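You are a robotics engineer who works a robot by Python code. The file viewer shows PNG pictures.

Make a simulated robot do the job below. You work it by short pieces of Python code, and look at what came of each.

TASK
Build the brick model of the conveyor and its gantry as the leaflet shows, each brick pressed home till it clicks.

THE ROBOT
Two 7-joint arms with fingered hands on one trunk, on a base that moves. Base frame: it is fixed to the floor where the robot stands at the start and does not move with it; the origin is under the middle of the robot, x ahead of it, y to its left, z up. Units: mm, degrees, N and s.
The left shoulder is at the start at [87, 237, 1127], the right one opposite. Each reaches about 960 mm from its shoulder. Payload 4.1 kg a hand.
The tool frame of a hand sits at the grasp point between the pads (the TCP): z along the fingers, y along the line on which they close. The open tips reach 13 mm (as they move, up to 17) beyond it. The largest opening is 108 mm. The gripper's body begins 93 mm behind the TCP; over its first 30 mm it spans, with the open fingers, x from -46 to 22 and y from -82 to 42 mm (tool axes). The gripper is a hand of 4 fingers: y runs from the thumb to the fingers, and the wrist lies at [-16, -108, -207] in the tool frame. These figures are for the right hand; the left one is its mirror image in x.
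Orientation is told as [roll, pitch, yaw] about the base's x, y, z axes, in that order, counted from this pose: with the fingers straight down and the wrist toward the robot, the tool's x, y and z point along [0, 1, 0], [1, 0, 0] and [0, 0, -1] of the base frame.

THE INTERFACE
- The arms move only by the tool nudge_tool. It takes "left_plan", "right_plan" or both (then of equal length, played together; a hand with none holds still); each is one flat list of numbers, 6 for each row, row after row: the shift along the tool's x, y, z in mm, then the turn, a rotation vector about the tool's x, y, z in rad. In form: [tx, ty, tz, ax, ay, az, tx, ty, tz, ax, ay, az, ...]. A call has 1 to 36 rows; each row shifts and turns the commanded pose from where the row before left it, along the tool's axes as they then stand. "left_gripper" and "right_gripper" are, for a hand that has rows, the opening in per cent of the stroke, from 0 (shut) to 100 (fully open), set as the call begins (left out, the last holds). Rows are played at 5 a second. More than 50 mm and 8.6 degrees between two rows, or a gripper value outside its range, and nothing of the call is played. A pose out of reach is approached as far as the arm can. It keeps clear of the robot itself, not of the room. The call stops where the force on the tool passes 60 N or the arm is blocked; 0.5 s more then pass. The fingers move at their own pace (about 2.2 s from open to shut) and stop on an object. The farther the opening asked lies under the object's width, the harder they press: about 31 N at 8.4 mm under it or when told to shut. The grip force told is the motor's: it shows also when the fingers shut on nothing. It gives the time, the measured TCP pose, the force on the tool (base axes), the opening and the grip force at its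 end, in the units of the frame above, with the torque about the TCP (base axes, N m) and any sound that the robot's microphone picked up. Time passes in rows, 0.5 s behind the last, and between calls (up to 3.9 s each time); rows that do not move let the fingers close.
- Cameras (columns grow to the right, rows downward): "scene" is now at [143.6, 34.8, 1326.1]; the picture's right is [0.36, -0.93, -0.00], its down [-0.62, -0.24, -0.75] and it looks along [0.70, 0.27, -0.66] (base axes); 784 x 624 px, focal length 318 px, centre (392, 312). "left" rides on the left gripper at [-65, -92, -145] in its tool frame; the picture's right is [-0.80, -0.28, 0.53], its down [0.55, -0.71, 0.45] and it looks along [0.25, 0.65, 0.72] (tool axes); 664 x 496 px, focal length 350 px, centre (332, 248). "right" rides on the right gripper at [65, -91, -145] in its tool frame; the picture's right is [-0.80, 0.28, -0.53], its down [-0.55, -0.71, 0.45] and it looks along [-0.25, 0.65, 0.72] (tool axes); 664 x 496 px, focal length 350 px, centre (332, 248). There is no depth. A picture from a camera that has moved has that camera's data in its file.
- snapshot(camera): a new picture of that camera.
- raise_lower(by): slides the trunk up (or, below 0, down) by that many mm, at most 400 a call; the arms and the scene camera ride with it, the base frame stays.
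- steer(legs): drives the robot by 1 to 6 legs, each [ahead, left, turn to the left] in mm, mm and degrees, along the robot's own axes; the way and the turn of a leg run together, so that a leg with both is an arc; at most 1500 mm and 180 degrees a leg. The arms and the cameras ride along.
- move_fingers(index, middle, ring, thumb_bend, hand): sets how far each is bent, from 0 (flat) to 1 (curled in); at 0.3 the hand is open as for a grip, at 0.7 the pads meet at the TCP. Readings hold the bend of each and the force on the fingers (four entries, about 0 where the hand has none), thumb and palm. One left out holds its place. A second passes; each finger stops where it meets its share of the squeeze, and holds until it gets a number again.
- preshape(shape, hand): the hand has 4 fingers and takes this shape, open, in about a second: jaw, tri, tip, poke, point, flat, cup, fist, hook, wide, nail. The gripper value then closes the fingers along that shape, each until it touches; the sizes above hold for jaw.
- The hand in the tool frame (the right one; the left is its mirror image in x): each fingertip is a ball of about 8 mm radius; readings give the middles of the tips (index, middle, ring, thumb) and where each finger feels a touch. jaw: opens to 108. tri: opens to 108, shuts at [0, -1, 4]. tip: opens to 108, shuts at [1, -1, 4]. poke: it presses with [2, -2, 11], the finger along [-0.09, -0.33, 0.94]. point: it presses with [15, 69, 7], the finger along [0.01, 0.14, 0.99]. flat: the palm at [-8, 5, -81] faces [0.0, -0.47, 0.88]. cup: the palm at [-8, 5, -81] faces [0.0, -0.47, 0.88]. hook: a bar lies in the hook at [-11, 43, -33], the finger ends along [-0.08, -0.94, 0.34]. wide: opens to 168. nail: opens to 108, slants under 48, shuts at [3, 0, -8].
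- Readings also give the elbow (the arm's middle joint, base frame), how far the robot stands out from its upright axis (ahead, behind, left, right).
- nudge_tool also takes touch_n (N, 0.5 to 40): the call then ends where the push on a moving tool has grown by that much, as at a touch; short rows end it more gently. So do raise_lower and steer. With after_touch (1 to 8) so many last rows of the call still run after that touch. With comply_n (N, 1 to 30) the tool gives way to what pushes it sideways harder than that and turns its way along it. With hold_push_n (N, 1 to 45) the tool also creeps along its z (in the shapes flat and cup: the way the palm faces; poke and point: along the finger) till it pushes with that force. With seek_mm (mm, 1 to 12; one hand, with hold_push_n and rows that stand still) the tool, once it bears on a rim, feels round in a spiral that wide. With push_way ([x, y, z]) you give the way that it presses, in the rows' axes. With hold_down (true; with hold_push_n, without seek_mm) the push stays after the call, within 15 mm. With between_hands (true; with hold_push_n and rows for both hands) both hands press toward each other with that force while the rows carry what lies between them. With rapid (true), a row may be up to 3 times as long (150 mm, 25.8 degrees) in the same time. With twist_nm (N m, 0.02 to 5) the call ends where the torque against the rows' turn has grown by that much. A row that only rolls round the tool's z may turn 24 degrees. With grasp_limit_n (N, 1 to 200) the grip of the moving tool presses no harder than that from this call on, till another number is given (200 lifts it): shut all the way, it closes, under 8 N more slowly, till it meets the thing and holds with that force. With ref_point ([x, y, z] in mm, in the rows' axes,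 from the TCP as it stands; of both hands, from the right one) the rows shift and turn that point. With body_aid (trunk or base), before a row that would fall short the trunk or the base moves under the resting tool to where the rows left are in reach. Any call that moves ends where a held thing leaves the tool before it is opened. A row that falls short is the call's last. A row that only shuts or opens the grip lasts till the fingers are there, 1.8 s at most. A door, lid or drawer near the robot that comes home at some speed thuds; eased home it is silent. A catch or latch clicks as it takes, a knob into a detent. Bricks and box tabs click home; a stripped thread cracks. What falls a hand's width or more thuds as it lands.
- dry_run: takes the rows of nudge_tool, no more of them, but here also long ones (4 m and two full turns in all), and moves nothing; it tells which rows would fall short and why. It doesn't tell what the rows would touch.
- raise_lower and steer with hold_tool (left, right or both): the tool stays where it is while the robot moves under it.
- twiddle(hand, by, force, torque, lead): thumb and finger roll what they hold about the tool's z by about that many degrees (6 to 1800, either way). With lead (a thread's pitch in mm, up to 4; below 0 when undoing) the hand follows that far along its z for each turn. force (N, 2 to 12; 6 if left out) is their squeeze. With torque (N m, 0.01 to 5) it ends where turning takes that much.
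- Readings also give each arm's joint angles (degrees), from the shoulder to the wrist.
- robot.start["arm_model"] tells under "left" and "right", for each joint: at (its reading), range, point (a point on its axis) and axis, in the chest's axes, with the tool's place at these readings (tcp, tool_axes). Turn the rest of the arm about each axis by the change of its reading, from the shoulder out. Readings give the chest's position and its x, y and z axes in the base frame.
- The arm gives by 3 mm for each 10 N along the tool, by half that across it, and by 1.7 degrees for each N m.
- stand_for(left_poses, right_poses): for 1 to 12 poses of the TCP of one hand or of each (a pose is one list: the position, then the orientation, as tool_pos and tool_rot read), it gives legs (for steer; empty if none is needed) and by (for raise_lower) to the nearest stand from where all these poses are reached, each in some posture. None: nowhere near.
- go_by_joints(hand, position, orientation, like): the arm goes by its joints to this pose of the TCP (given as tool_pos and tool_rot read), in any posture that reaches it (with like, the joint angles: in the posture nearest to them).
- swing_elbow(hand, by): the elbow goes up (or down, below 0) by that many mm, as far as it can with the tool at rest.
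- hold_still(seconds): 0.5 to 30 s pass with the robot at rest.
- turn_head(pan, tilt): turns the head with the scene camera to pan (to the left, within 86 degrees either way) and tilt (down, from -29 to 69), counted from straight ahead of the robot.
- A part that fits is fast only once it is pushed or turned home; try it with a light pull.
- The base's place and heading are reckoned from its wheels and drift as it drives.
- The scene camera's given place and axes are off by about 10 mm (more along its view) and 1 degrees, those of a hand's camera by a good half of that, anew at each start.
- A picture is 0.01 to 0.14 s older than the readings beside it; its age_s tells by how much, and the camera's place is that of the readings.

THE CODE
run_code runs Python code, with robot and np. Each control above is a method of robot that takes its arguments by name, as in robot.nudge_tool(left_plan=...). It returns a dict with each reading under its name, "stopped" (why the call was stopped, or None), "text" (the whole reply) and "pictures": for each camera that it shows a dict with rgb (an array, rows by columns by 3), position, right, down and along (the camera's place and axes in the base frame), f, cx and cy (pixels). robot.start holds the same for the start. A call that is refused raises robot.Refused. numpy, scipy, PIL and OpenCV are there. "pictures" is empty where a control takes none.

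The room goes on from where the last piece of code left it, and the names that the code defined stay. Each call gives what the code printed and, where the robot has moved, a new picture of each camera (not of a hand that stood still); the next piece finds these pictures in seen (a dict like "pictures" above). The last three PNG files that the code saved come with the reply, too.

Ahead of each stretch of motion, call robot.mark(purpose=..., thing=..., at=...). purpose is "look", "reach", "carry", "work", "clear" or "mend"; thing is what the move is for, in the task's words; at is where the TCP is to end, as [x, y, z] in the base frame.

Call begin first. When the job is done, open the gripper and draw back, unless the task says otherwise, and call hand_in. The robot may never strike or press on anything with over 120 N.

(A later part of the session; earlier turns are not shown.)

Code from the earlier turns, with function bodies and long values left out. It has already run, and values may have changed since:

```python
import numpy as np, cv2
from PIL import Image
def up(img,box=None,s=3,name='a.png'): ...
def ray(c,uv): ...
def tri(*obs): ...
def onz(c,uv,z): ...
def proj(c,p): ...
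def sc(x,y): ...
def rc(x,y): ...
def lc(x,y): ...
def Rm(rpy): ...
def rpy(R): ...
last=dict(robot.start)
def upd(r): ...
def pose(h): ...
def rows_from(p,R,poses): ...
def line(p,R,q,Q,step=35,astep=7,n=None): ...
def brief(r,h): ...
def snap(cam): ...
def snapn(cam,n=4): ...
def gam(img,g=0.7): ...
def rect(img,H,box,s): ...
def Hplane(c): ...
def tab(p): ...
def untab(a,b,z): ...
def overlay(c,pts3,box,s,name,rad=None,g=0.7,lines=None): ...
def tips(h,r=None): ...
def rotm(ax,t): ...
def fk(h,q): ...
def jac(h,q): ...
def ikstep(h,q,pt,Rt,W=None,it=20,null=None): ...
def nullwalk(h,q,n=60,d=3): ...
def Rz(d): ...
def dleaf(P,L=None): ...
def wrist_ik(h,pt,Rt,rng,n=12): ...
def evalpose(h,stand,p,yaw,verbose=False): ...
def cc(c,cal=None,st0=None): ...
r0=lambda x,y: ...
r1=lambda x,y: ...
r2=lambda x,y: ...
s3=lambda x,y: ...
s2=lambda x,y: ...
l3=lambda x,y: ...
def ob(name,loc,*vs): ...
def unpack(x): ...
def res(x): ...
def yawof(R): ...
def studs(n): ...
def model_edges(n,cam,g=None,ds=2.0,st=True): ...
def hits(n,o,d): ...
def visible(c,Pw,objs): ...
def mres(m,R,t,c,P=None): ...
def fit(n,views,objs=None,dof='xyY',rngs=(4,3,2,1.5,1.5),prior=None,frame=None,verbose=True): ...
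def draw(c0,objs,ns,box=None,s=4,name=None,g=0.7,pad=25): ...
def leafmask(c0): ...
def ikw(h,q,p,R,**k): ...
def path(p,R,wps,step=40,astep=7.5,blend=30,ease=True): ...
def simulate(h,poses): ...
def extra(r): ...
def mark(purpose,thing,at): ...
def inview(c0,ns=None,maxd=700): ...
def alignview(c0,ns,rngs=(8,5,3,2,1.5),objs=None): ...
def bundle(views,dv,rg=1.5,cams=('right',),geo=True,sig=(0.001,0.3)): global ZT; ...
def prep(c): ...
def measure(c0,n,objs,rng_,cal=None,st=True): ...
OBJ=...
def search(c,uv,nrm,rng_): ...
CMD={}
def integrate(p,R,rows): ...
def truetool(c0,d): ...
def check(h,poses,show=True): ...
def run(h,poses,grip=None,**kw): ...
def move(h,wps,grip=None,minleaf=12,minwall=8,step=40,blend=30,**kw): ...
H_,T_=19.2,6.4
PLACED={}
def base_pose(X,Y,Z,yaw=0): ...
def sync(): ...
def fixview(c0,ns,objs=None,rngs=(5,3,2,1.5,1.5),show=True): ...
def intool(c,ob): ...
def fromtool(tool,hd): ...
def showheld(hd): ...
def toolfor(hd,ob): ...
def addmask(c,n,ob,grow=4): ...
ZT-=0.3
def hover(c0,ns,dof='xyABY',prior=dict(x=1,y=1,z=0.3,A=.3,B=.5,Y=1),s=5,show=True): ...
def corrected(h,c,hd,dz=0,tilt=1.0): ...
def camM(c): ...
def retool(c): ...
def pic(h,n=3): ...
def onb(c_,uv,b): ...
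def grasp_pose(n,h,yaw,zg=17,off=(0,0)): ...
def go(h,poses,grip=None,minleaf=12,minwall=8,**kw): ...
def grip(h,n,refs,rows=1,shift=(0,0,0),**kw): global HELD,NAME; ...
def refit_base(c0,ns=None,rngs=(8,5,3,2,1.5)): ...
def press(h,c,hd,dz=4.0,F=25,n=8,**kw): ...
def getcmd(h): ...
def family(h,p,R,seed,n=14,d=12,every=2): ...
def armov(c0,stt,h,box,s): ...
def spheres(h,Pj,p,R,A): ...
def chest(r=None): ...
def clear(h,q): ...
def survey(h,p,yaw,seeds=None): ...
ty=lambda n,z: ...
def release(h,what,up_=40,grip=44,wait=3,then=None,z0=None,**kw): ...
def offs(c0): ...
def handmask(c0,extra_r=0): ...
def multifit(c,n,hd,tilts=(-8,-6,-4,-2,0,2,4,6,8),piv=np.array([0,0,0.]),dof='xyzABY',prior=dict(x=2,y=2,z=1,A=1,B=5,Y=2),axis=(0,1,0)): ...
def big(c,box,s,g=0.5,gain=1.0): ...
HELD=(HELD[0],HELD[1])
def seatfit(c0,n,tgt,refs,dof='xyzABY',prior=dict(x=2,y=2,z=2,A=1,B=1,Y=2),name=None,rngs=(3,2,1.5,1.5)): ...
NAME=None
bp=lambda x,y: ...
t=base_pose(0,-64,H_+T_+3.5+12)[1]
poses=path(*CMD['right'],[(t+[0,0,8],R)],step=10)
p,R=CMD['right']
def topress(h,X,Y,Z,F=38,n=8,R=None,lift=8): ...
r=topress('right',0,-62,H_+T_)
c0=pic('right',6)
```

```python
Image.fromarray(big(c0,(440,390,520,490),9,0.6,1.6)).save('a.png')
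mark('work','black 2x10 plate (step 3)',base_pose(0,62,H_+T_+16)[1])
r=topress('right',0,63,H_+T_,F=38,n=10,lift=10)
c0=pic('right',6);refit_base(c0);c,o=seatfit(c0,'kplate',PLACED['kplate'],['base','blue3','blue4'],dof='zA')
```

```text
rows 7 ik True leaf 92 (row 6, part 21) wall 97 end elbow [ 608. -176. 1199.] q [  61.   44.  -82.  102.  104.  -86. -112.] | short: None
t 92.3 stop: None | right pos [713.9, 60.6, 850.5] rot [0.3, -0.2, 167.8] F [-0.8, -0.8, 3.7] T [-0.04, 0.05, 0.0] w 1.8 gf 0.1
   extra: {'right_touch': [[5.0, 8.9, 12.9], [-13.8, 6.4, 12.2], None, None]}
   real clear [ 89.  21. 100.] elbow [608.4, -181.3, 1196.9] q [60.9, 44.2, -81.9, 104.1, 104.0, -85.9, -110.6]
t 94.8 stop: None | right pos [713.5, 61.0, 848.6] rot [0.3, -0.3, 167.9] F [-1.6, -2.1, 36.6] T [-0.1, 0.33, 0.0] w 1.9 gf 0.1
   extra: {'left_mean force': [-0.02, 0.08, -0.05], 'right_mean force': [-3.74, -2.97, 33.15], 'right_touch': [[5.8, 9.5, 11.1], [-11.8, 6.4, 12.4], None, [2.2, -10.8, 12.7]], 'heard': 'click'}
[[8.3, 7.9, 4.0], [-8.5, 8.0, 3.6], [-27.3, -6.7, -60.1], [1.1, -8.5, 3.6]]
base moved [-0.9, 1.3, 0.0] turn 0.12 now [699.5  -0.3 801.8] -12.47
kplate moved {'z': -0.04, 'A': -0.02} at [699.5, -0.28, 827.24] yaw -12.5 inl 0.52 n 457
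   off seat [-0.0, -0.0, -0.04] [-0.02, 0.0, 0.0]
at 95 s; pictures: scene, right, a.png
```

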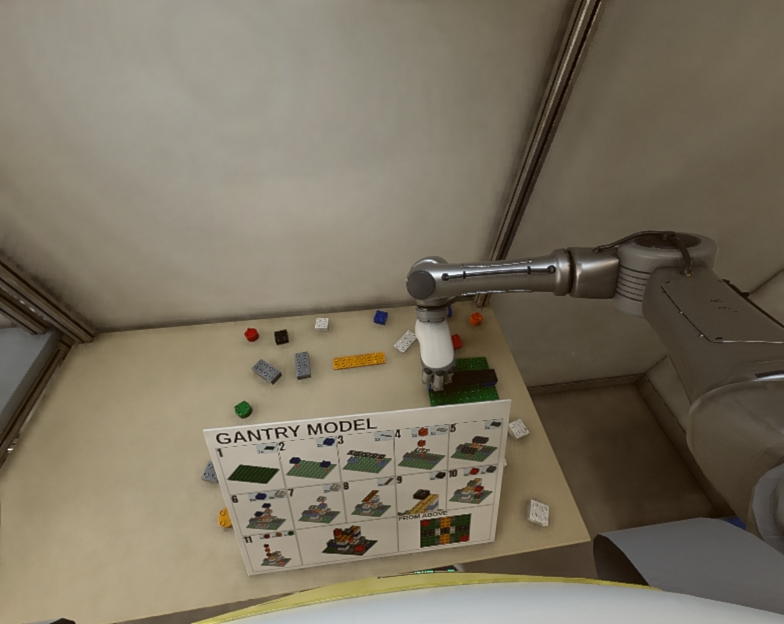

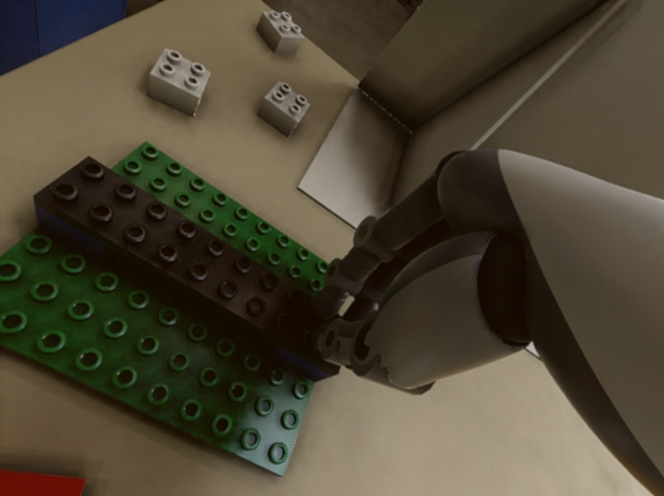

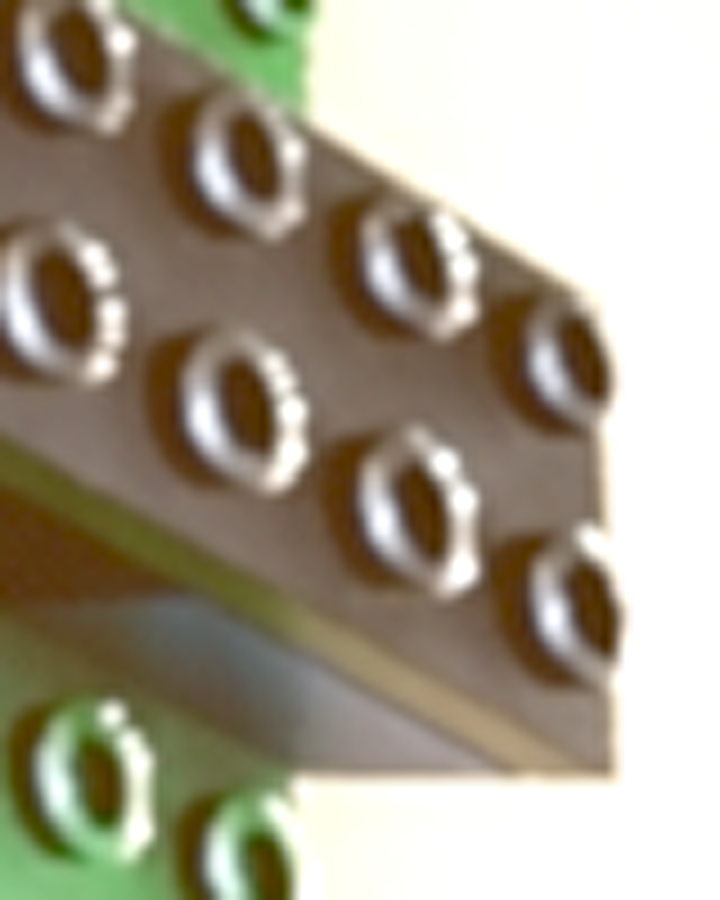

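```python
def survey2(h,p,R,seed):
    q,ok=ikw(h,seed,p,R,it=80)
    if not ok:print('  no ik');return
    F=[(qq,clear(h,qq)) for qq in nullwalk(h,q,n=12,d=12)];F.sort(key=lambda x:x[1][4][2])
    print('   ',' '.join('%d:%.0f(%d)'%(c_[4][2],c_[0],c_[1]) for qq,c_ in F[::max(1,len(F)//8)]),'| q',F[len(F)*2//3][0].round(),'wall %.0f'%F[len(F)*2//3][1][2])
for roll in (0,8,14):
    for dz in (0,25):
        print(roll,dz);survey2('right',base_pose(0,0,H_+T_+dz)[1],Rm([roll,0,-12.5]),[57,63,-116,127,-5,-65,120])
t=OBJ['wplate'][1];Rg=Rm([12,0,33.65]);p0,R0_=CMD['right']
p1=np.r_[p0[:2],885]
poses=path(p1,R0_,[((p1+t)/2*[1,1,0]+[0,0,890],Rm([6,0,100])),(t+[0,0,45],Rg)],step=40)
tb=base_pose(0,0,H_+T_)[1]
poses2=path(t+[0,0,45],Rg,[(t,Rg),(t+[0,0,60],Rg),(tb+[0,0,30],Rm([12,0,-12.5])),(tb,Rm([12,0,-12.5]))],step=40,blend=1)
for o in simulate('right',[(p1,R0_)]+poses+poses2):print(o[0],round(o[1]),o[2],round(o[3]),tab(o[5]).round(),o[6].round())
```

```text
0 0
    950:-38(11) 990:-25(11) 1039:-22(12) 1090:-16(12) 1138:-4(12) 1183:4(15) 1224:7(14) 1264:8(13) 1301:6(13) | q [  50.   63. -108.  127.   -4.  -68.  115.] wall 215
0 25
    953:-39(11) 997:-31(12) 1049:-34(12) 1103:-23(12) 1153:-11(15) 1199:-4(14) 1241:-1(14) 1282:2(14) 1321:3(13) | q [  52.   65. -108.  131.   -2.  -69.  114.] wall 215
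8 0
    964:-19(11) 1007:-17(12) 1057:-7(12) 1106:8(12) 1151:21(15) 1191:27(14) 1228:25(13) 1263:22(13) 1297:20(13) | q [  47.   67. -105.  126.   -9.  -57.  120.] wall 215
8 25
    968:-29(12) 1015:-25(12) 1069:-11(12) 1120:5(12) 1166:16(15) 1207:21(14) 1245:22(13) 1282:19(13) 1317:16(13) | q [  49.   69. -106.  129.   -7.  -58.  119.] wall 215
14 0
    977:-10(12) 1022:-2(12) 1070:12(12) 1116:29(12) 1157:42(15) 1194:44(13) 1228:41(13) 1261:38(13) 1292:36(13) | q [  44.   69. -103.  123.  -13.  -49.  125.] wall 215
14 25
    982:-17(12) 1031:-6(12) 1083:10(12) 1131:26(12) 1174:37(19) 1212:37(19) 1246:37(19) 1279:34(13) 1311:31(13) | q [  46.   72. -103.  127.  -11.  -50.  123.] wall 215
True 99 21 97 [ 270.  -42. 1215.] [  63.   46.  -80.  106.  107.  -88. -110.]
True 102 21 93 [ 270.  -43. 1215.] [  63.   46.  -79.  105.  108.  -87. -107.]
True 109 21 84 [ 267.  -46. 1214.] [  62.   47.  -78.  104.  109.  -85. -103.]
True 116 21 78 [ 265.  -49. 1214.] [ 62.  47. -77. 102. 111. -82. -98.]
True 125 21 73 [ 262.  -53. 1213.] [ 61.  48. -76. 101. 111. -79. -94.]
True 134 21 69 [ 259.  -57. 1213.] [ 61.  48. -76. 101. 112. -76. -89.]
True 143 21 67 [ 256.  -62. 1213.] [ 60.  49. -75. 100. 112. -73. -83.]
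True 153 21 66 [ 253.  -66. 1214.] [ 60.  50. -75. 100. 112. -70. -78.]
True 163 21 67 [ 250.  -71. 1215.] [ 60.  51. -74. 100. 111. -66. -72.]
True 173 21 69 [ 246.  -76. 1216.] [ 59.  52. -74. 101. 110. -62. -65.]
True 175 9 71 [ 243.  -80. 1215.] [ 59.  52. -75. 101. 109. -58. -59.]
True 171 9 74 [ 239.  -83. 1213.] [ 58.  53. -75. 102. 107. -53. -52.]
True 167 9 78 [ 236.  -87. 1211.] [ 57.  53. -76. 102. 105. -49. -45.]
True 160 10 82 [ 232.  -90. 1210.] [ 57.  54. -77. 103. 101. -44. -37.]
True 152 10 87 [ 230.  -92. 1208.] [ 57.  54. -78. 103.  97. -39. -28.]
True 142 10 92 [ 227.  -94. 1206.] [ 56.  54. -80. 104.  90. -35. -17.]
True 131 10 89 [ 224.  -95. 1200.] [ 55.  54. -81. 105.  81. -32.  -4.]
True 120 10 83 [ 217.  -96. 1187.] [ 53.  53. -80. 105.  70. -31.  10.]
True 110 10 76 [ 208.  -95. 1167.] [ 49.  52. -77. 105.  60. -32.  23.]
True 105 10 73 [ 203.  -93. 1156.] [ 47.  51. -76. 104.  55. -34.  28.]
True 105 10 73 [ 202.  -88. 1146.] [ 46.  50. -76. 102.  55. -32.  27.]
True 104 9 73 [ 201.  -84. 1139.] [ 45.  49. -77. 100.  54. -31.  26.]
True 106 10 73 [ 203.  -95. 1159.] [ 48.  52. -75. 105.  56. -34.  28.]
True 91 10 90 [ 180. -112. 1152.] [ 43.  54. -72. 110.  47. -37.  38.]
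True 70 11 113 [ 147. -127. 1136.] [ 36.  56. -68. 115.  37. -41.  48.]
True 53 11 136 [ 115. -139. 1122.] [ 30.  57. -64. 119.  29. -45.  56.]
True 33 12 156 [  84. -148. 1112.] [ 24.  58. -61. 123.  21. -49.  64.]
True 17 12 178 [  54. -154. 1103.] [ 18.  59. -58. 126.  15. -53.  71.]
True 8 12 199 [  25. -159. 1096.] [ 13.  59. -55. 129.   9. -58.  77.]
True 7 12 215 [   1. -158. 1086.] [  8.  58. -54. 129.   4. -59.  81.]
True 9 12 215 [  -3. -152. 1078.] [  7.  57. -55. 126.   3. -57.  81.]
at 95 s; pictures: none, as the robot has not moved
```

```python
p,R=CMD['right'];q=np.r_[p[:2],878]
mark('clear','black 2x10 plate (step 3)',q)
r=move('right',[(q,R)],step=25)
mark('reach','white 2x4 plate (step 4)',OBJ['wplate'][1])
r=upd(robot.preshape(shape='nail',hand='right'))
t=OBJ['wplate'][1];Rg=Rm([0,0,yawof(OBJ['wplate'][0])])
r=move('right',[((q+t)/2*[1,1,0]+[0,0,885],Rm([0,0,100])),(t+[0,0,32],Rg)],grip=41,step=40)
print(r['right_fingertips'])
c0=pic('right');fit('wplate',[c0],rngs=(6,4,3,2,1.5));showheld(intool(c0,OBJ['wplate']));print(offs(c0))
draw(c0,OBJ,['wplate'],s=4,name='a.png',pad=60)
```

```text
rows 3 ik True leaf 90 (row 0, part 21) wall 97 end elbow [ 609. -185. 1211.] q [  62.   46.  -80.  106.  106.  -88. -110.] | short: None
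t 95.8 stop: None | right pos [715.0, 61.5, 879.6] rot [0.2, -0.1, 167.8] F [0.9, -0.3, 0.9] T [0.0, 0.03, 0.0] w 2.9 gf 0.1
   real clear [96. 21. 99.] elbow [610.0, -188.4, 1210.8] q [62.5, 46.0, -79.8, 107.1, 106.1, -87.6, -108.8]
rows 19 ik True leaf 74 (row 18, part 10) wall 78 end elbow [ 506. -206. 1094.] q [ 37.  46. -66. 107.  35. -47.  29.] | short: None
t 100.9 stop: None | right pos [848.0, 85.1, 833.9] rot [0.3, 0.0, 33.4] F [-0.4, 0.1, 0.1] T [-0.02, -0.01, 0.02] w 44.6 gf 0.0
   real clear [71. 10. 89.] elbow [505.3, -209.0, 1094.4] q [36.8, 46.0, -65.5, 108.1, 35.0, -47.3, 29.5]
[[1.2, 29.9, -8.9], [-9.7, -3.6, -49.2], [-27.1, -7.6, -59.2], [-1.2, -29.7, -9.0]]
wplate moved {'x': 2.12, 'y': 1.21, 'Y': 0.03} at [849.84, 83.83, 801.77] yaw 33.7 inl 0.66 n 225
held at [-3.09, 1.18, 32.64] turn z,y,x [89.84, -0.31, -0.01]
[ 0.1 -2.7 -0.4]
at 101 s; pictures: scene, right, a.png
```

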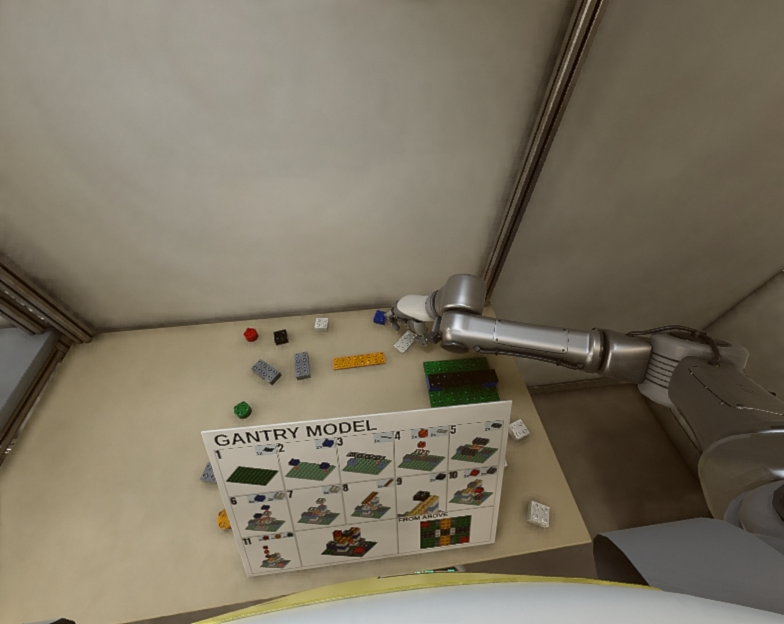

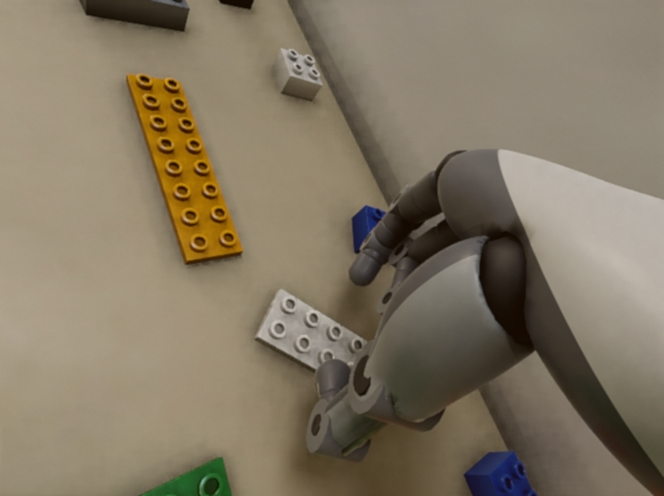

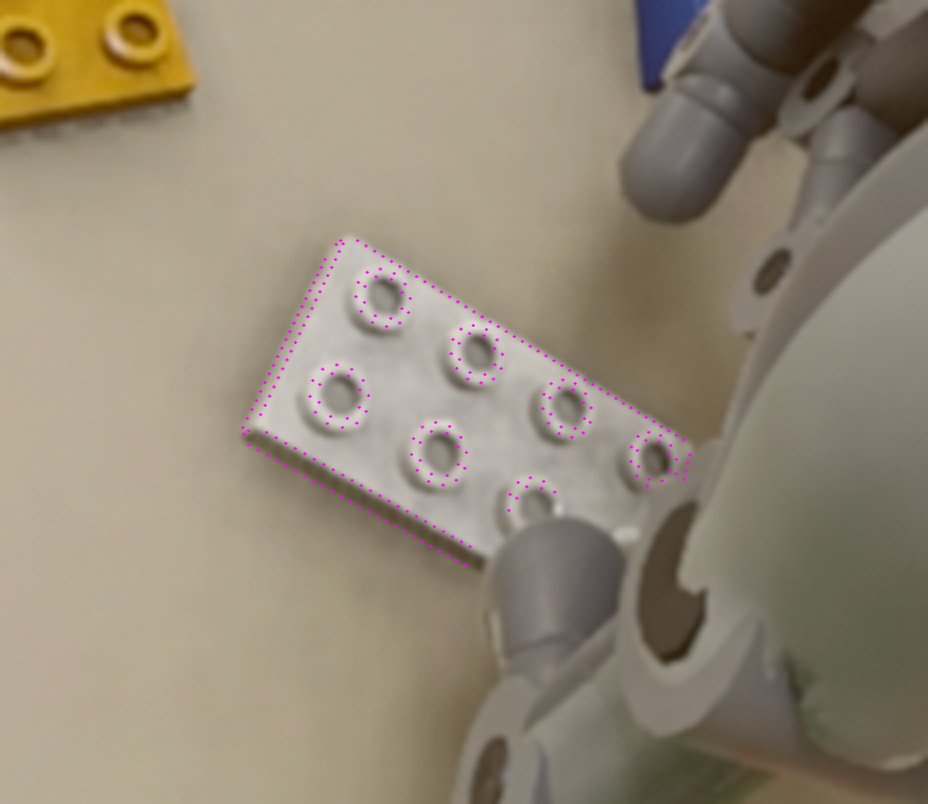

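```python
def nailpick(h,n,c0,limit=6,xc=-2.0):
    global HELD,NAME
    hd=intool(c0,OBJ[n]);p,R=CMD[h];q=p+R@(hd[1]-[xc,0,2.5])
    go(h,path(p,R,[(q,R)],step=15))
    run(h,[(q,R)]*4,hold_push_n=3);CMD[h]=getcmd(h)
    r=run(h,[CMD[h]]*6,grip=0,hold_push_n=3,grasp_limit_n=limit);CMD[h]=getcmd(h)
    c2=pic(h,5);o=dict(OBJ);fit(n,[c2],objs=o,rngs=(6,4,3,2,1.5));HELD=intool(c2,o[n]);showheld(HELD)
    draw(c2,o,[n],s=4,name='b.png',pad=50);NAME=n;del OBJ[n];return c2
c2=nailpick('right','wplate',c0)
```

```text
rows 4 ik True leaf 75 (row 0, part 9) wall 84 end elbow [ 504. -196. 1080.] q [ 36.  44. -67. 103.  34. -44.  28.] | short: None
t 101.9 stop: None | right pos [849.2, 83.0, 805.8] rot [0.3, 0.0, 33.5] F [-0.7, 0.0, -0.3] T [-0.03, 0.01, 0.01] w 44.6 gf 0.0
   real clear [75.  9. 87.] elbow [500.5, -199.0, 1083.5] q [34.9, 43.6, -66.3, 102.8, 33.4, -43.6, 27.5]
t 103.1 stop: None | right pos [850.2, 84.0, 800.5] rot [0.1, -0.2, 33.6] F [0.0, -0.3, 2.7] T [0.05, -0.03, -0.03] w 45.1 gf 0.0
   extra: {'left_mean force': [-0.2, 0.15, -0.29], 'right_mean force': [0.35, 0.16, 0.53], 'right_touch': [[4.4, 28.2, 0.8], None, None, [3.3, -26.5, 0.7]]}
t 104.8 stop: None | right pos [849.9, 83.5, 801.0] rot [0.1, -0.1, 33.6] F [-0.1, 0.3, 2.2] T [-0.03, -0.02, 0.0] w 27.1 gf 4.9
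   extra: {'left_mean force': [-0.15, 0.12, 0.07], 'right_mean force': [0.78, 0.3, 3.07], 'right_touch': [[1.4, 17.3, -4.1], None, None, [-0.7, -14.8, -4.3]]}
wplate moved {'x': 1.25, 'y': 1.02, 'Y': 0.31} at [851.09, 84.85, 801.77] yaw 34.0 inl 0.63 n 169
held at [-0.28, 1.91, 1.0] turn z,y,x [89.57, -0.07, 0.15]
at 105 s; pictures: scene, right, b.png
```

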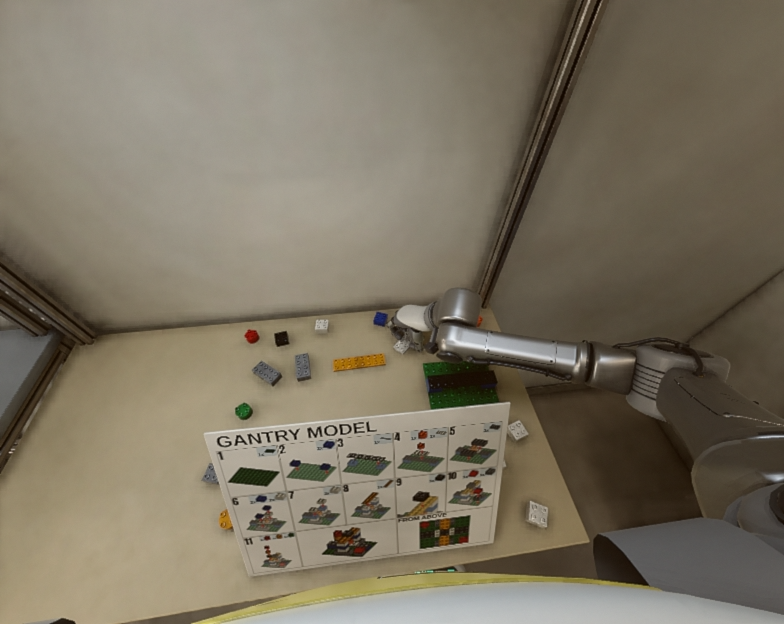

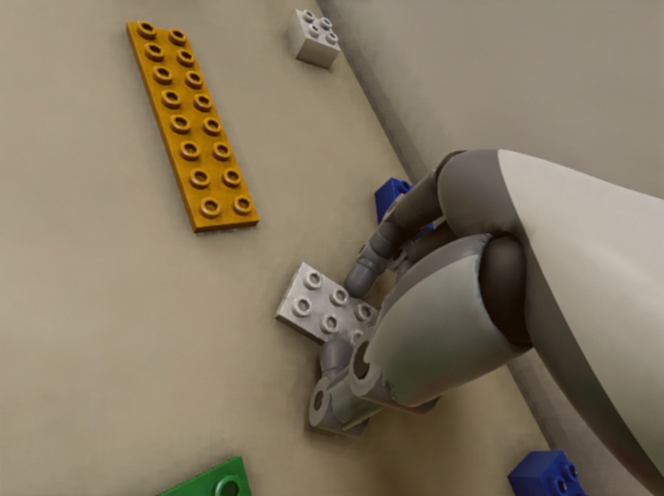

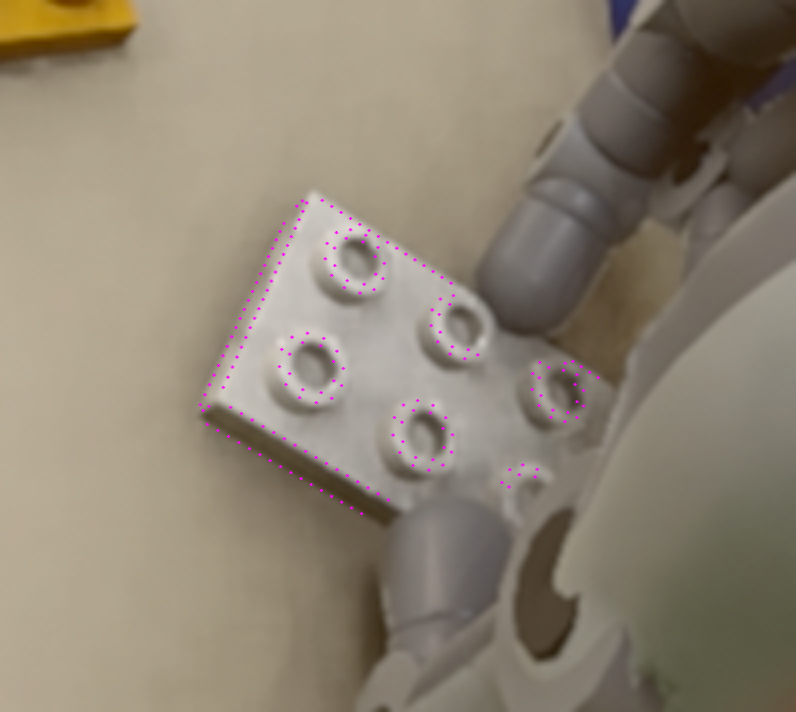

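```python
TGT=(0,0,H_+T_,180)
p,R=toolfor(HELD,base_pose(*TGT));R=Rm([0,0,rpy(R)[2]]);p0,R0_=CMD['right'];print(p,rpy(R))
mark('carry','white 2x4 plate (step 4)',p)
poses=[(p0+[0,0,8*k],R0_) for k in(1,2,3)]
poses+=path(*poses[-1],[(p0+[-20,-10,70],Rm([0,0,45])),(p+[8,4,40],Rm([0,0,160])),(p+[0,0,11],R)],step=36,blend=20)
r=go('right',poses)
c0=pic('right',6);refit_base(c0)
c,hd=hover(c0,['base','blue3','blue4','kplate'],dof='xyABY',prior=dict(x=2,y=2,z=.3,A=1,B=3,Y=2))
```

```text
[701.3  -1.  834.7] [  0.    0.  167.1]
rows 22 ik True leaf 74 (row 2, part 9) wall 80 end elbow [ 583. -213. 1212.] q [  59.   50.  -83.  104.  104.  -85. -117.] | short: None
t 107.5 stop: stopped in row 12 (right hand): the held thing left the tool; the commanded pose is now the measured one | right pos [793.7, 51.8, 871.7] rot [-0.3, -0.1, 79.4] F [-0.3, -0.2, 0.1] T [0.01, 0.02, 0.0] w 6.4 gf 0.0
   extra: {'stopped in row 12 (right hand)': 'the held thing left the tool; the commanded pose is now the measured one'}
   real clear [142.  11. 112.] elbow [534.8, -254.0, 1220.9] q [54.9, 58.6, -78.4, 110.2, 91.6, -39.3, -38.7]
base moved [-0.21, -0.98, 0.0] turn 0.00 now [699.3  -1.3 801.8] -12.47
view: tool by picture [793.21, 51.47, 871.71] [-0.01, -0.23, 79.31] - meas [0.5, 0.33, -0.17] - cmd [-0.49, -0.33, 0.01]
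wplate moved {'x': -0.72, 'y': 0.59, 'A': 0.03, 'B': 0.04, 'Y': -3.1} at [794.66, 53.74, 870.72] yaw 82.8 inl 0.14 n 45
held at [-1.0, 2.5, 1.0] turn z,y,x [86.47, -0.04, 0.18]
piece - seat (seat axes): [-81.23, -74.3, 37.05] turn [-0.07, 0.01, -84.69]
at 107 s; pictures: scene, right, a.png
```

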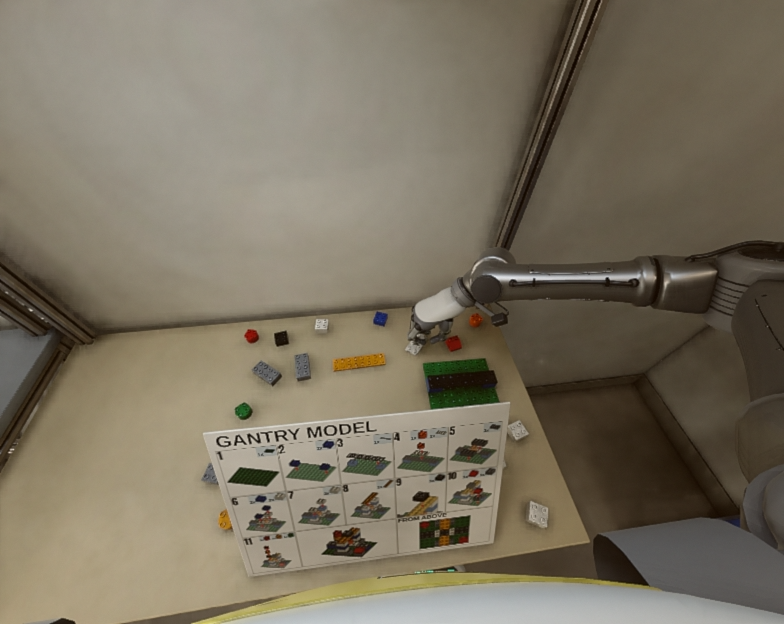

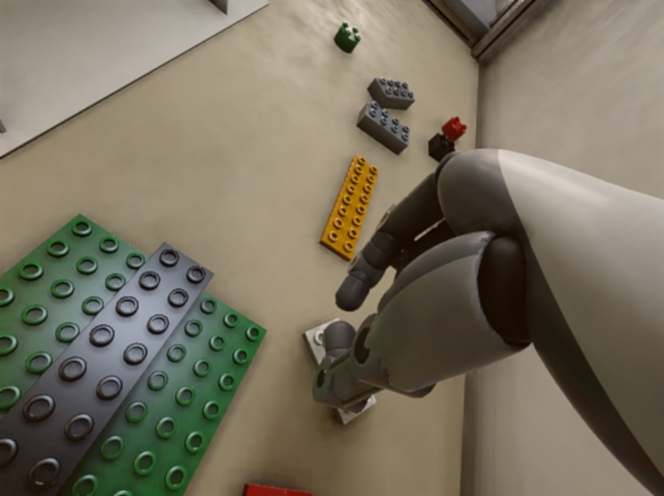

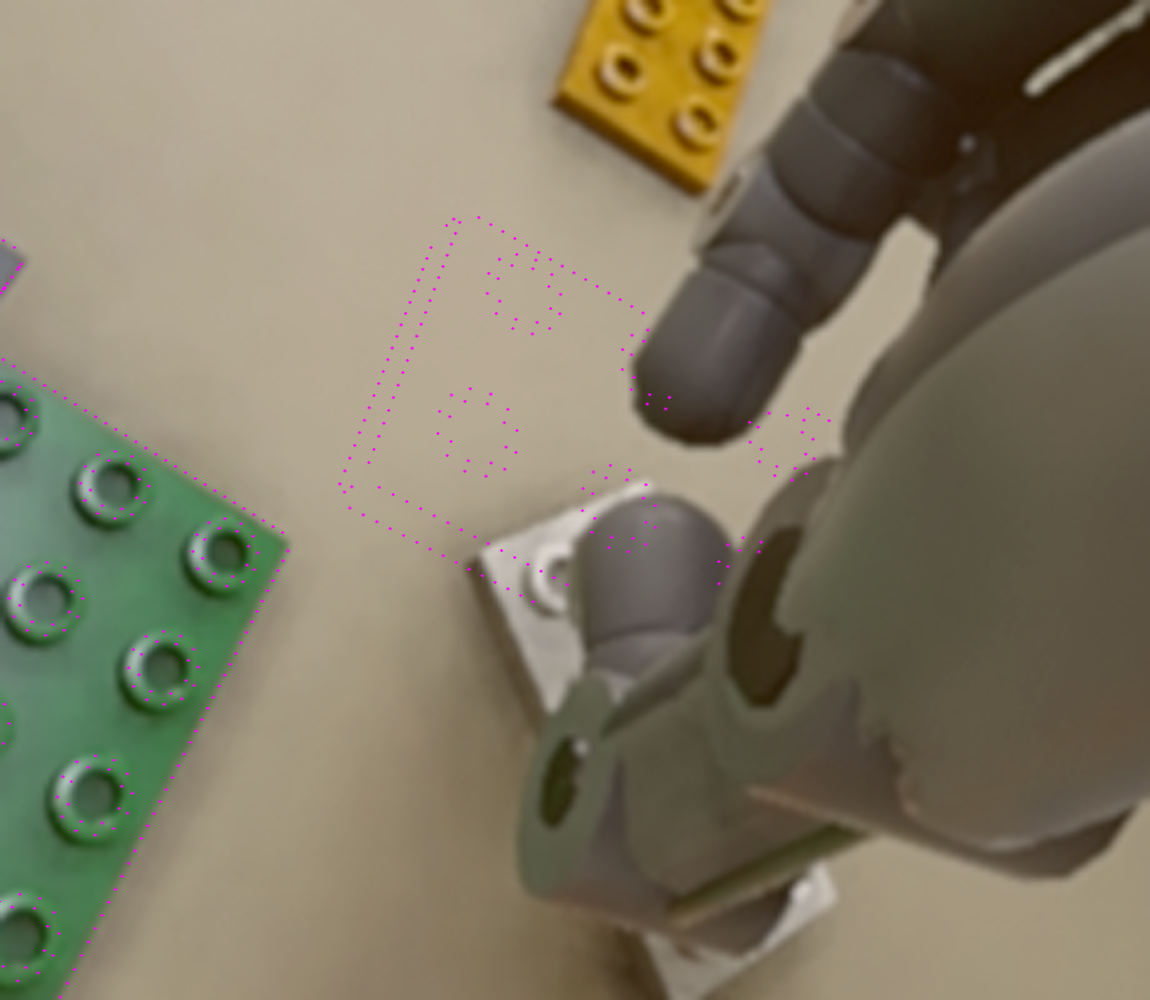

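```python
NAME=None;CMD['right']=getcmd('right')
c0=pic('right',6);c=fixview(c0,['base','blue3','kplate','yplate']);cc_=cc(c)
A_=onz(cc_,(306,331.5),ZT+6.4);B_=onz(cc_,(338,317),ZT+6.4);C_=onz(cc_,(376,399),ZT+6.4);print(A_,B_,C_,np.linalg.norm(A_-B_),np.linalg.norm(C_-B_))
OBJ['wplate']=(Rz(np.degrees(np.arctan2(*(B_-A_)[1::-1]))),np.r_[((A_+C_)/2)[:2],ZT])
m=np.zeros((496,664),np.uint8);cv2.fillPoly(m,[np.int32([(322,325),(345,317),(358,330),(372,312),(400,270),(480,232),(530,345),(435,385),(430,395),(372,394),(366,410),(345,412),(311,400),(314,372),(324,355)])],1);c['mask']=m>0
fit('wplate',[c],rngs=(4,3,2,1.5));print(tab(OBJ['wplate'][1]))
draw(c,OBJ,['wplate'],s=6,name='a.png',pad=30)
S6=pic('scene',6);up(gam(S6['rgb']),(380,310,480,380),8,'b.png')
```

```text
view: tool by picture [793.02, 51.91, 871.39] [-0.02, -0.4, 79.64] - meas [0.31, 0.77, -0.48] - cmd [-0.42, -0.4, -0.61]
[805.2  71.4 808.2] [828.6  91.1 808.2] [867.8  42.6 808.2] 30.537905169121938 62.32484405335425
wplate moved {'x': 0.2, 'y': -1.11, 'Y': -1.34} at [836.67, 55.93, 801.77] yaw 38.7 inl 0.85 n 88
[450.  238.1 801.8]
at 107 s; pictures: scene, a.png, b.png
```

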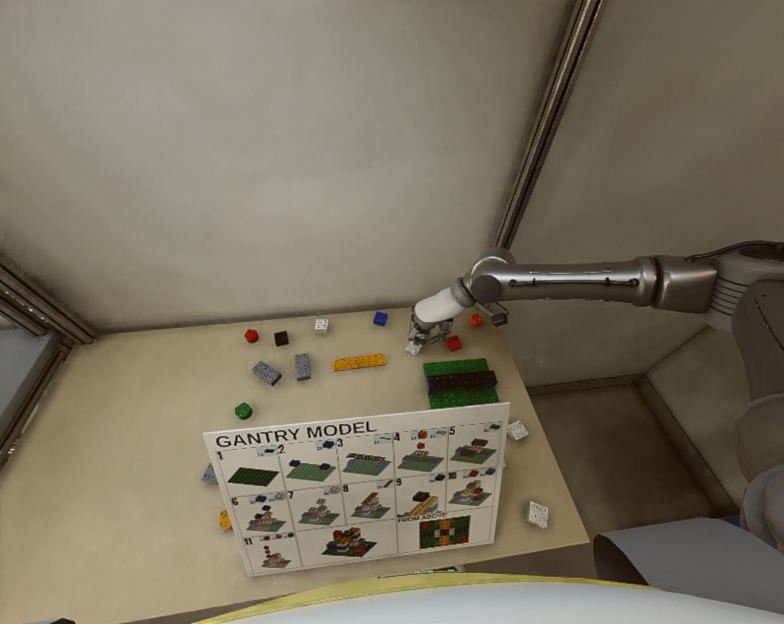

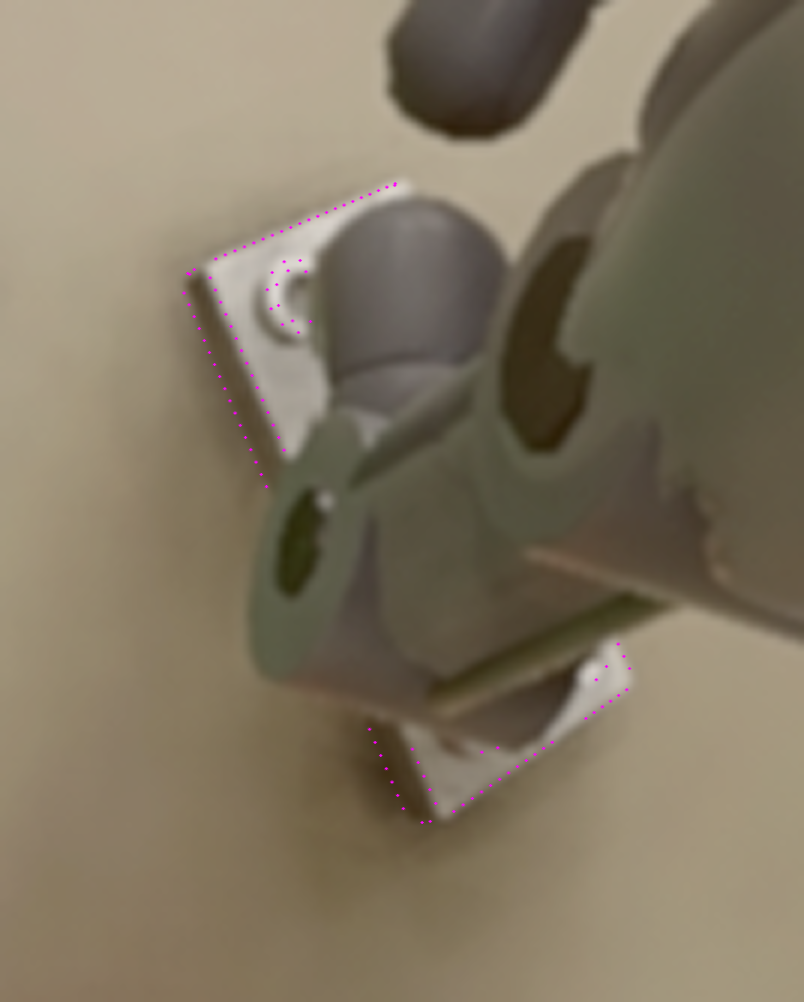

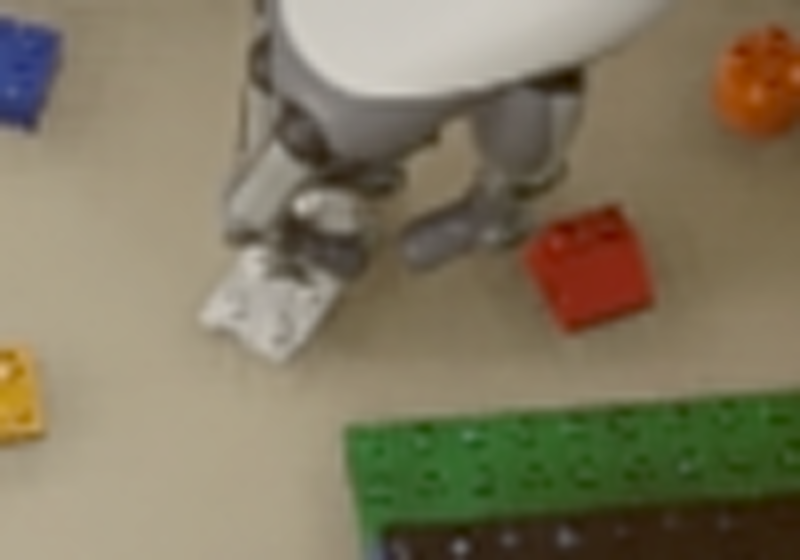

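```python
t=OBJ['wplate'][1];Rg=Rm([0,0,yawof(OBJ['wplate'][0])])
mark('mend','white 2x4 plate (step 4), dropped',t)
r=move('right',[(t+[0,0,30],Rg)],grip=40,step=30,grasp_limit_n=200);print(r['right_fingertips'])
c0=pic('right');fit('wplate',[c0],rngs=(6,4,3,2,1.5));showheld(intool(c0,OBJ['wplate']))
hd=intool(c0,OBJ['wplate']);p,R=CMD['right'];q=p+R@(hd[1]-[-1,0,2.0]);Q=Rm([0,0,yawof(OBJ['wplate'][0])])
go('right',path(p,R,[(q,Q)],step=15))
r=run('right',[(q,Q)]*4,hold_push_n=3);CMD['right']=getcmd('right');print(r['right_fingertips'])
r=run('right',[CMD['right']]*10,grip=0,hold_push_n=3,grasp_limit_n=10);CMD['right']=getcmd('right');print(r['right_fingertips'],r['right_finger forces'])
c2=pic('right',5);o=dict(OBJ);fit('wplate',[c2],objs=o,rngs=(6,4,3,2,1.5));HELD=intool(c2,o['wplate']);showheld(HELD)
draw(c2,o,['wplate'],s=5,name='b.png',pad=50);
```

```text
rows 7 ik True leaf 86 (row 6, part 10) wall 92 end elbow [ 500. -227. 1124.] q [ 38.  51. -69. 107.  41. -40.  22.] | short: None
t 109.5 stop: None | right pos [838.3, 54.2, 833.4] rot [0.0, 0.2, 38.5] F [-0.3, 0.1, -0.4] T [0.0, 0.01, 0.01] w 40.8 gf 0.0
   real clear [85. 10. 92.] elbow [498.2, -230.6, 1124.6] q [38.3, 50.8, -68.5, 107.7, 41.1, -40.9, 22.3]
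[[-0.1, 28.5, -7.5], [-8.7, -4.2, -51.4], [-27.6, -6.9, -60.0], [-0.9, -29.8, -8.8]]
wplate moved {'x': 1.27, 'y': 0.07, 'Y': -0.3} at [837.94, 55.99, 801.77] yaw 38.4 inl 0.67 n 235
held at [1.28, 1.1, 30.26] turn z,y,x [90.02, 0.07, -0.09]
rows 3 ik True leaf 86 (row 0, part 10) wall 92 end elbow [ 497. -216. 1106.] q [ 36.  48. -69. 103.  39. -38.  21.] | short: None
t 110.5 stop: None | right pos [835.3, 57.3, 803.2] rot [-0.1, 0.2, 38.7] F [-0.6, 0.3, 0.5] T [0.01, 0.04, 0.04] w 40.8 gf 0.0
   real clear [87. 10. 94.] elbow [496.4, -218.5, 1105.8] q [36.5, 48.4, -69.1, 104.0, 39.3, -38.9, 21.2]
t 111.6 stop: None | right pos [837.4, 58.1, 801.4] rot [-0.1, 0.1, 38.7] F [0.1, 0.3, 2.6] T [0.02, -0.05, -0.02] w 41.5 gf 0.1
   extra: {'left_mean force': [-0.01, 0.04, 0.1], 'right_mean force': [-0.01, 0.23, 1.23], 'right_touch': [[4.0, 27.0, 0.9], None, None, None]}
[[-0.6, 28.6, -7.8], [-8.7, -4.2, -51.4], [-27.6, -6.9, -60.0], [-0.9, -29.8, -8.8]]
t 114.0 stop: None | right pos [837.5, 57.7, 801.5] rot [-0.1, 0.1, 38.7] F [0.8, 0.2, 2.6] T [0.02, -0.05, 0.0] w 25.8 gf 4.9
   extra: {'left_mean force': [-0.08, -0.03, 0.1], 'right_mean force': [0.71, 0.46, 3.09], 'right_touch': [[2.4, 17.2, -5.3], None, None, [-2.3, -15.0, -2.9]]}
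[[2.3, 20.5, -8.5], [-9.3, -3.9, -56.7], [-27.4, -6.4, -66.3], [-0.7, -21.8, -8.2]] [5.4, 0.0, 0.0, 0.0, 4.1, 0.1]
wplate moved {'x': -0.05, 'y': 1.17, 'Y': 0.08} at [837.88, 57.16, 801.77] yaw 38.5 inl 0.71 n 164
held at [-1.28, 0.43, -1.45] turn z,y,x [90.18, 0.11, -0.13]
at 114 s; pictures: scene, right, b.png
```

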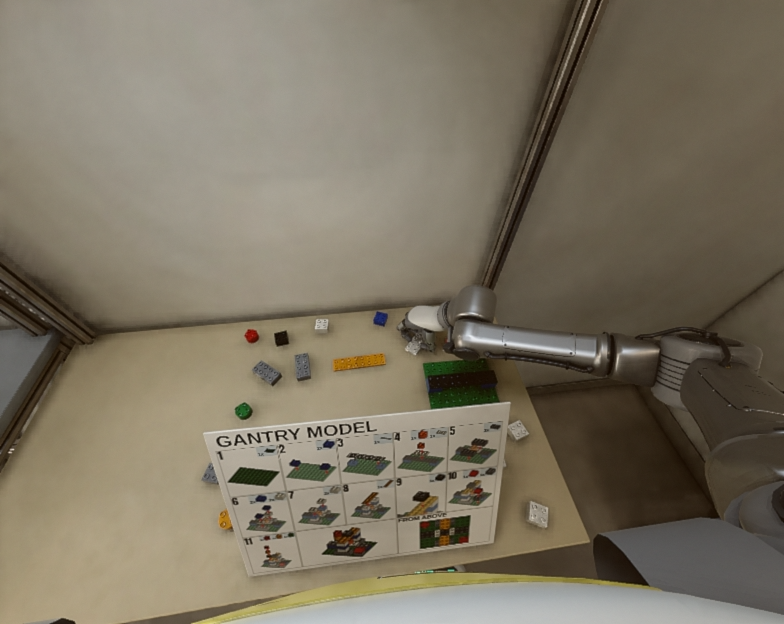

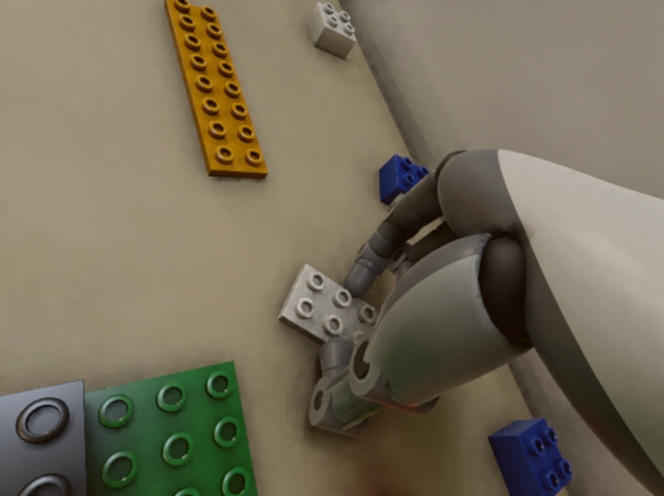

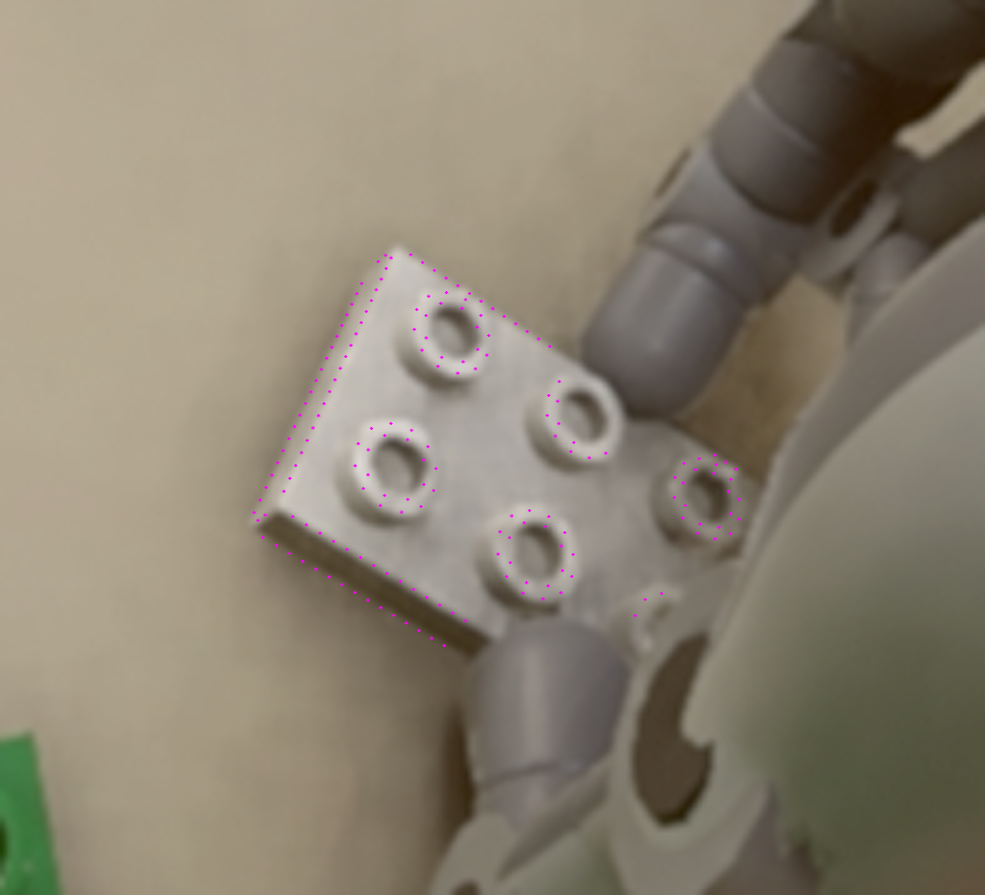

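```python
p0,R0_=CMD['right']
mark('carry','white 2x4 plate (step 4)',p0+[0,0,8])
r=run('right',[(p0+[0,0,4],R0_),(p0+[0,0,8],R0_)]+[(p0+[0,0,8],R0_)]*3);print(r['right_fingertips'],r['right_finger forces'])
c2=pic('right',5);o=dict(OBJ);o['wplate']=fromtool(c2['tool'],HELD);fit('wplate',[c2],objs=o,dof='xyzABY',prior=dict(x=.3,y=.3,z=2,A=3,B=3,Y=2),frame=c2['tool'][1],rngs=(5,4,3,2,1.5));showheld(intool(c2,o['wplate']))
draw(c2,o,['wplate'],s=5,name='b.png',pad=50);
```

```text
t 115.4 stop: None | right pos [836.4, 57.9, 808.4] rot [-0.1, 0.2, 38.7] F [0.6, 1.0, -0.4] T [0.0, 0.02, 0.01] w 23.3 gf 10.1
   extra: {'left_mean force': [0.18, 0.15, -0.24], 'right_mean force': [-0.22, -0.02, 0.07], 'right_touch': [[-3.1, 17.0, -0.5], None, None, [-4.5, -14.2, -1.2]]}
[[1.8, 21.7, -6.8], [-9.0, -3.2, -62.2], [-27.6, -5.0, -69.2], [0.5, -20.4, -7.8]] [9.2, 0.1, 0.0, 0.1, 8.8, 0.0]
wplate moved {'x': 0.02, 'y': 0.03, 'z': 1.96, 'A': 3.87, 'B': -7.33, 'Y': -0.25} at [836.36, 55.65, 808.96] yaw 38.5 inl 0.63 n 170
held at [-1.67, 0.25, 0.48] turn z,y,x [90.16, -7.22, 3.74]
at 115 s; pictures: scene, right, b.png
```

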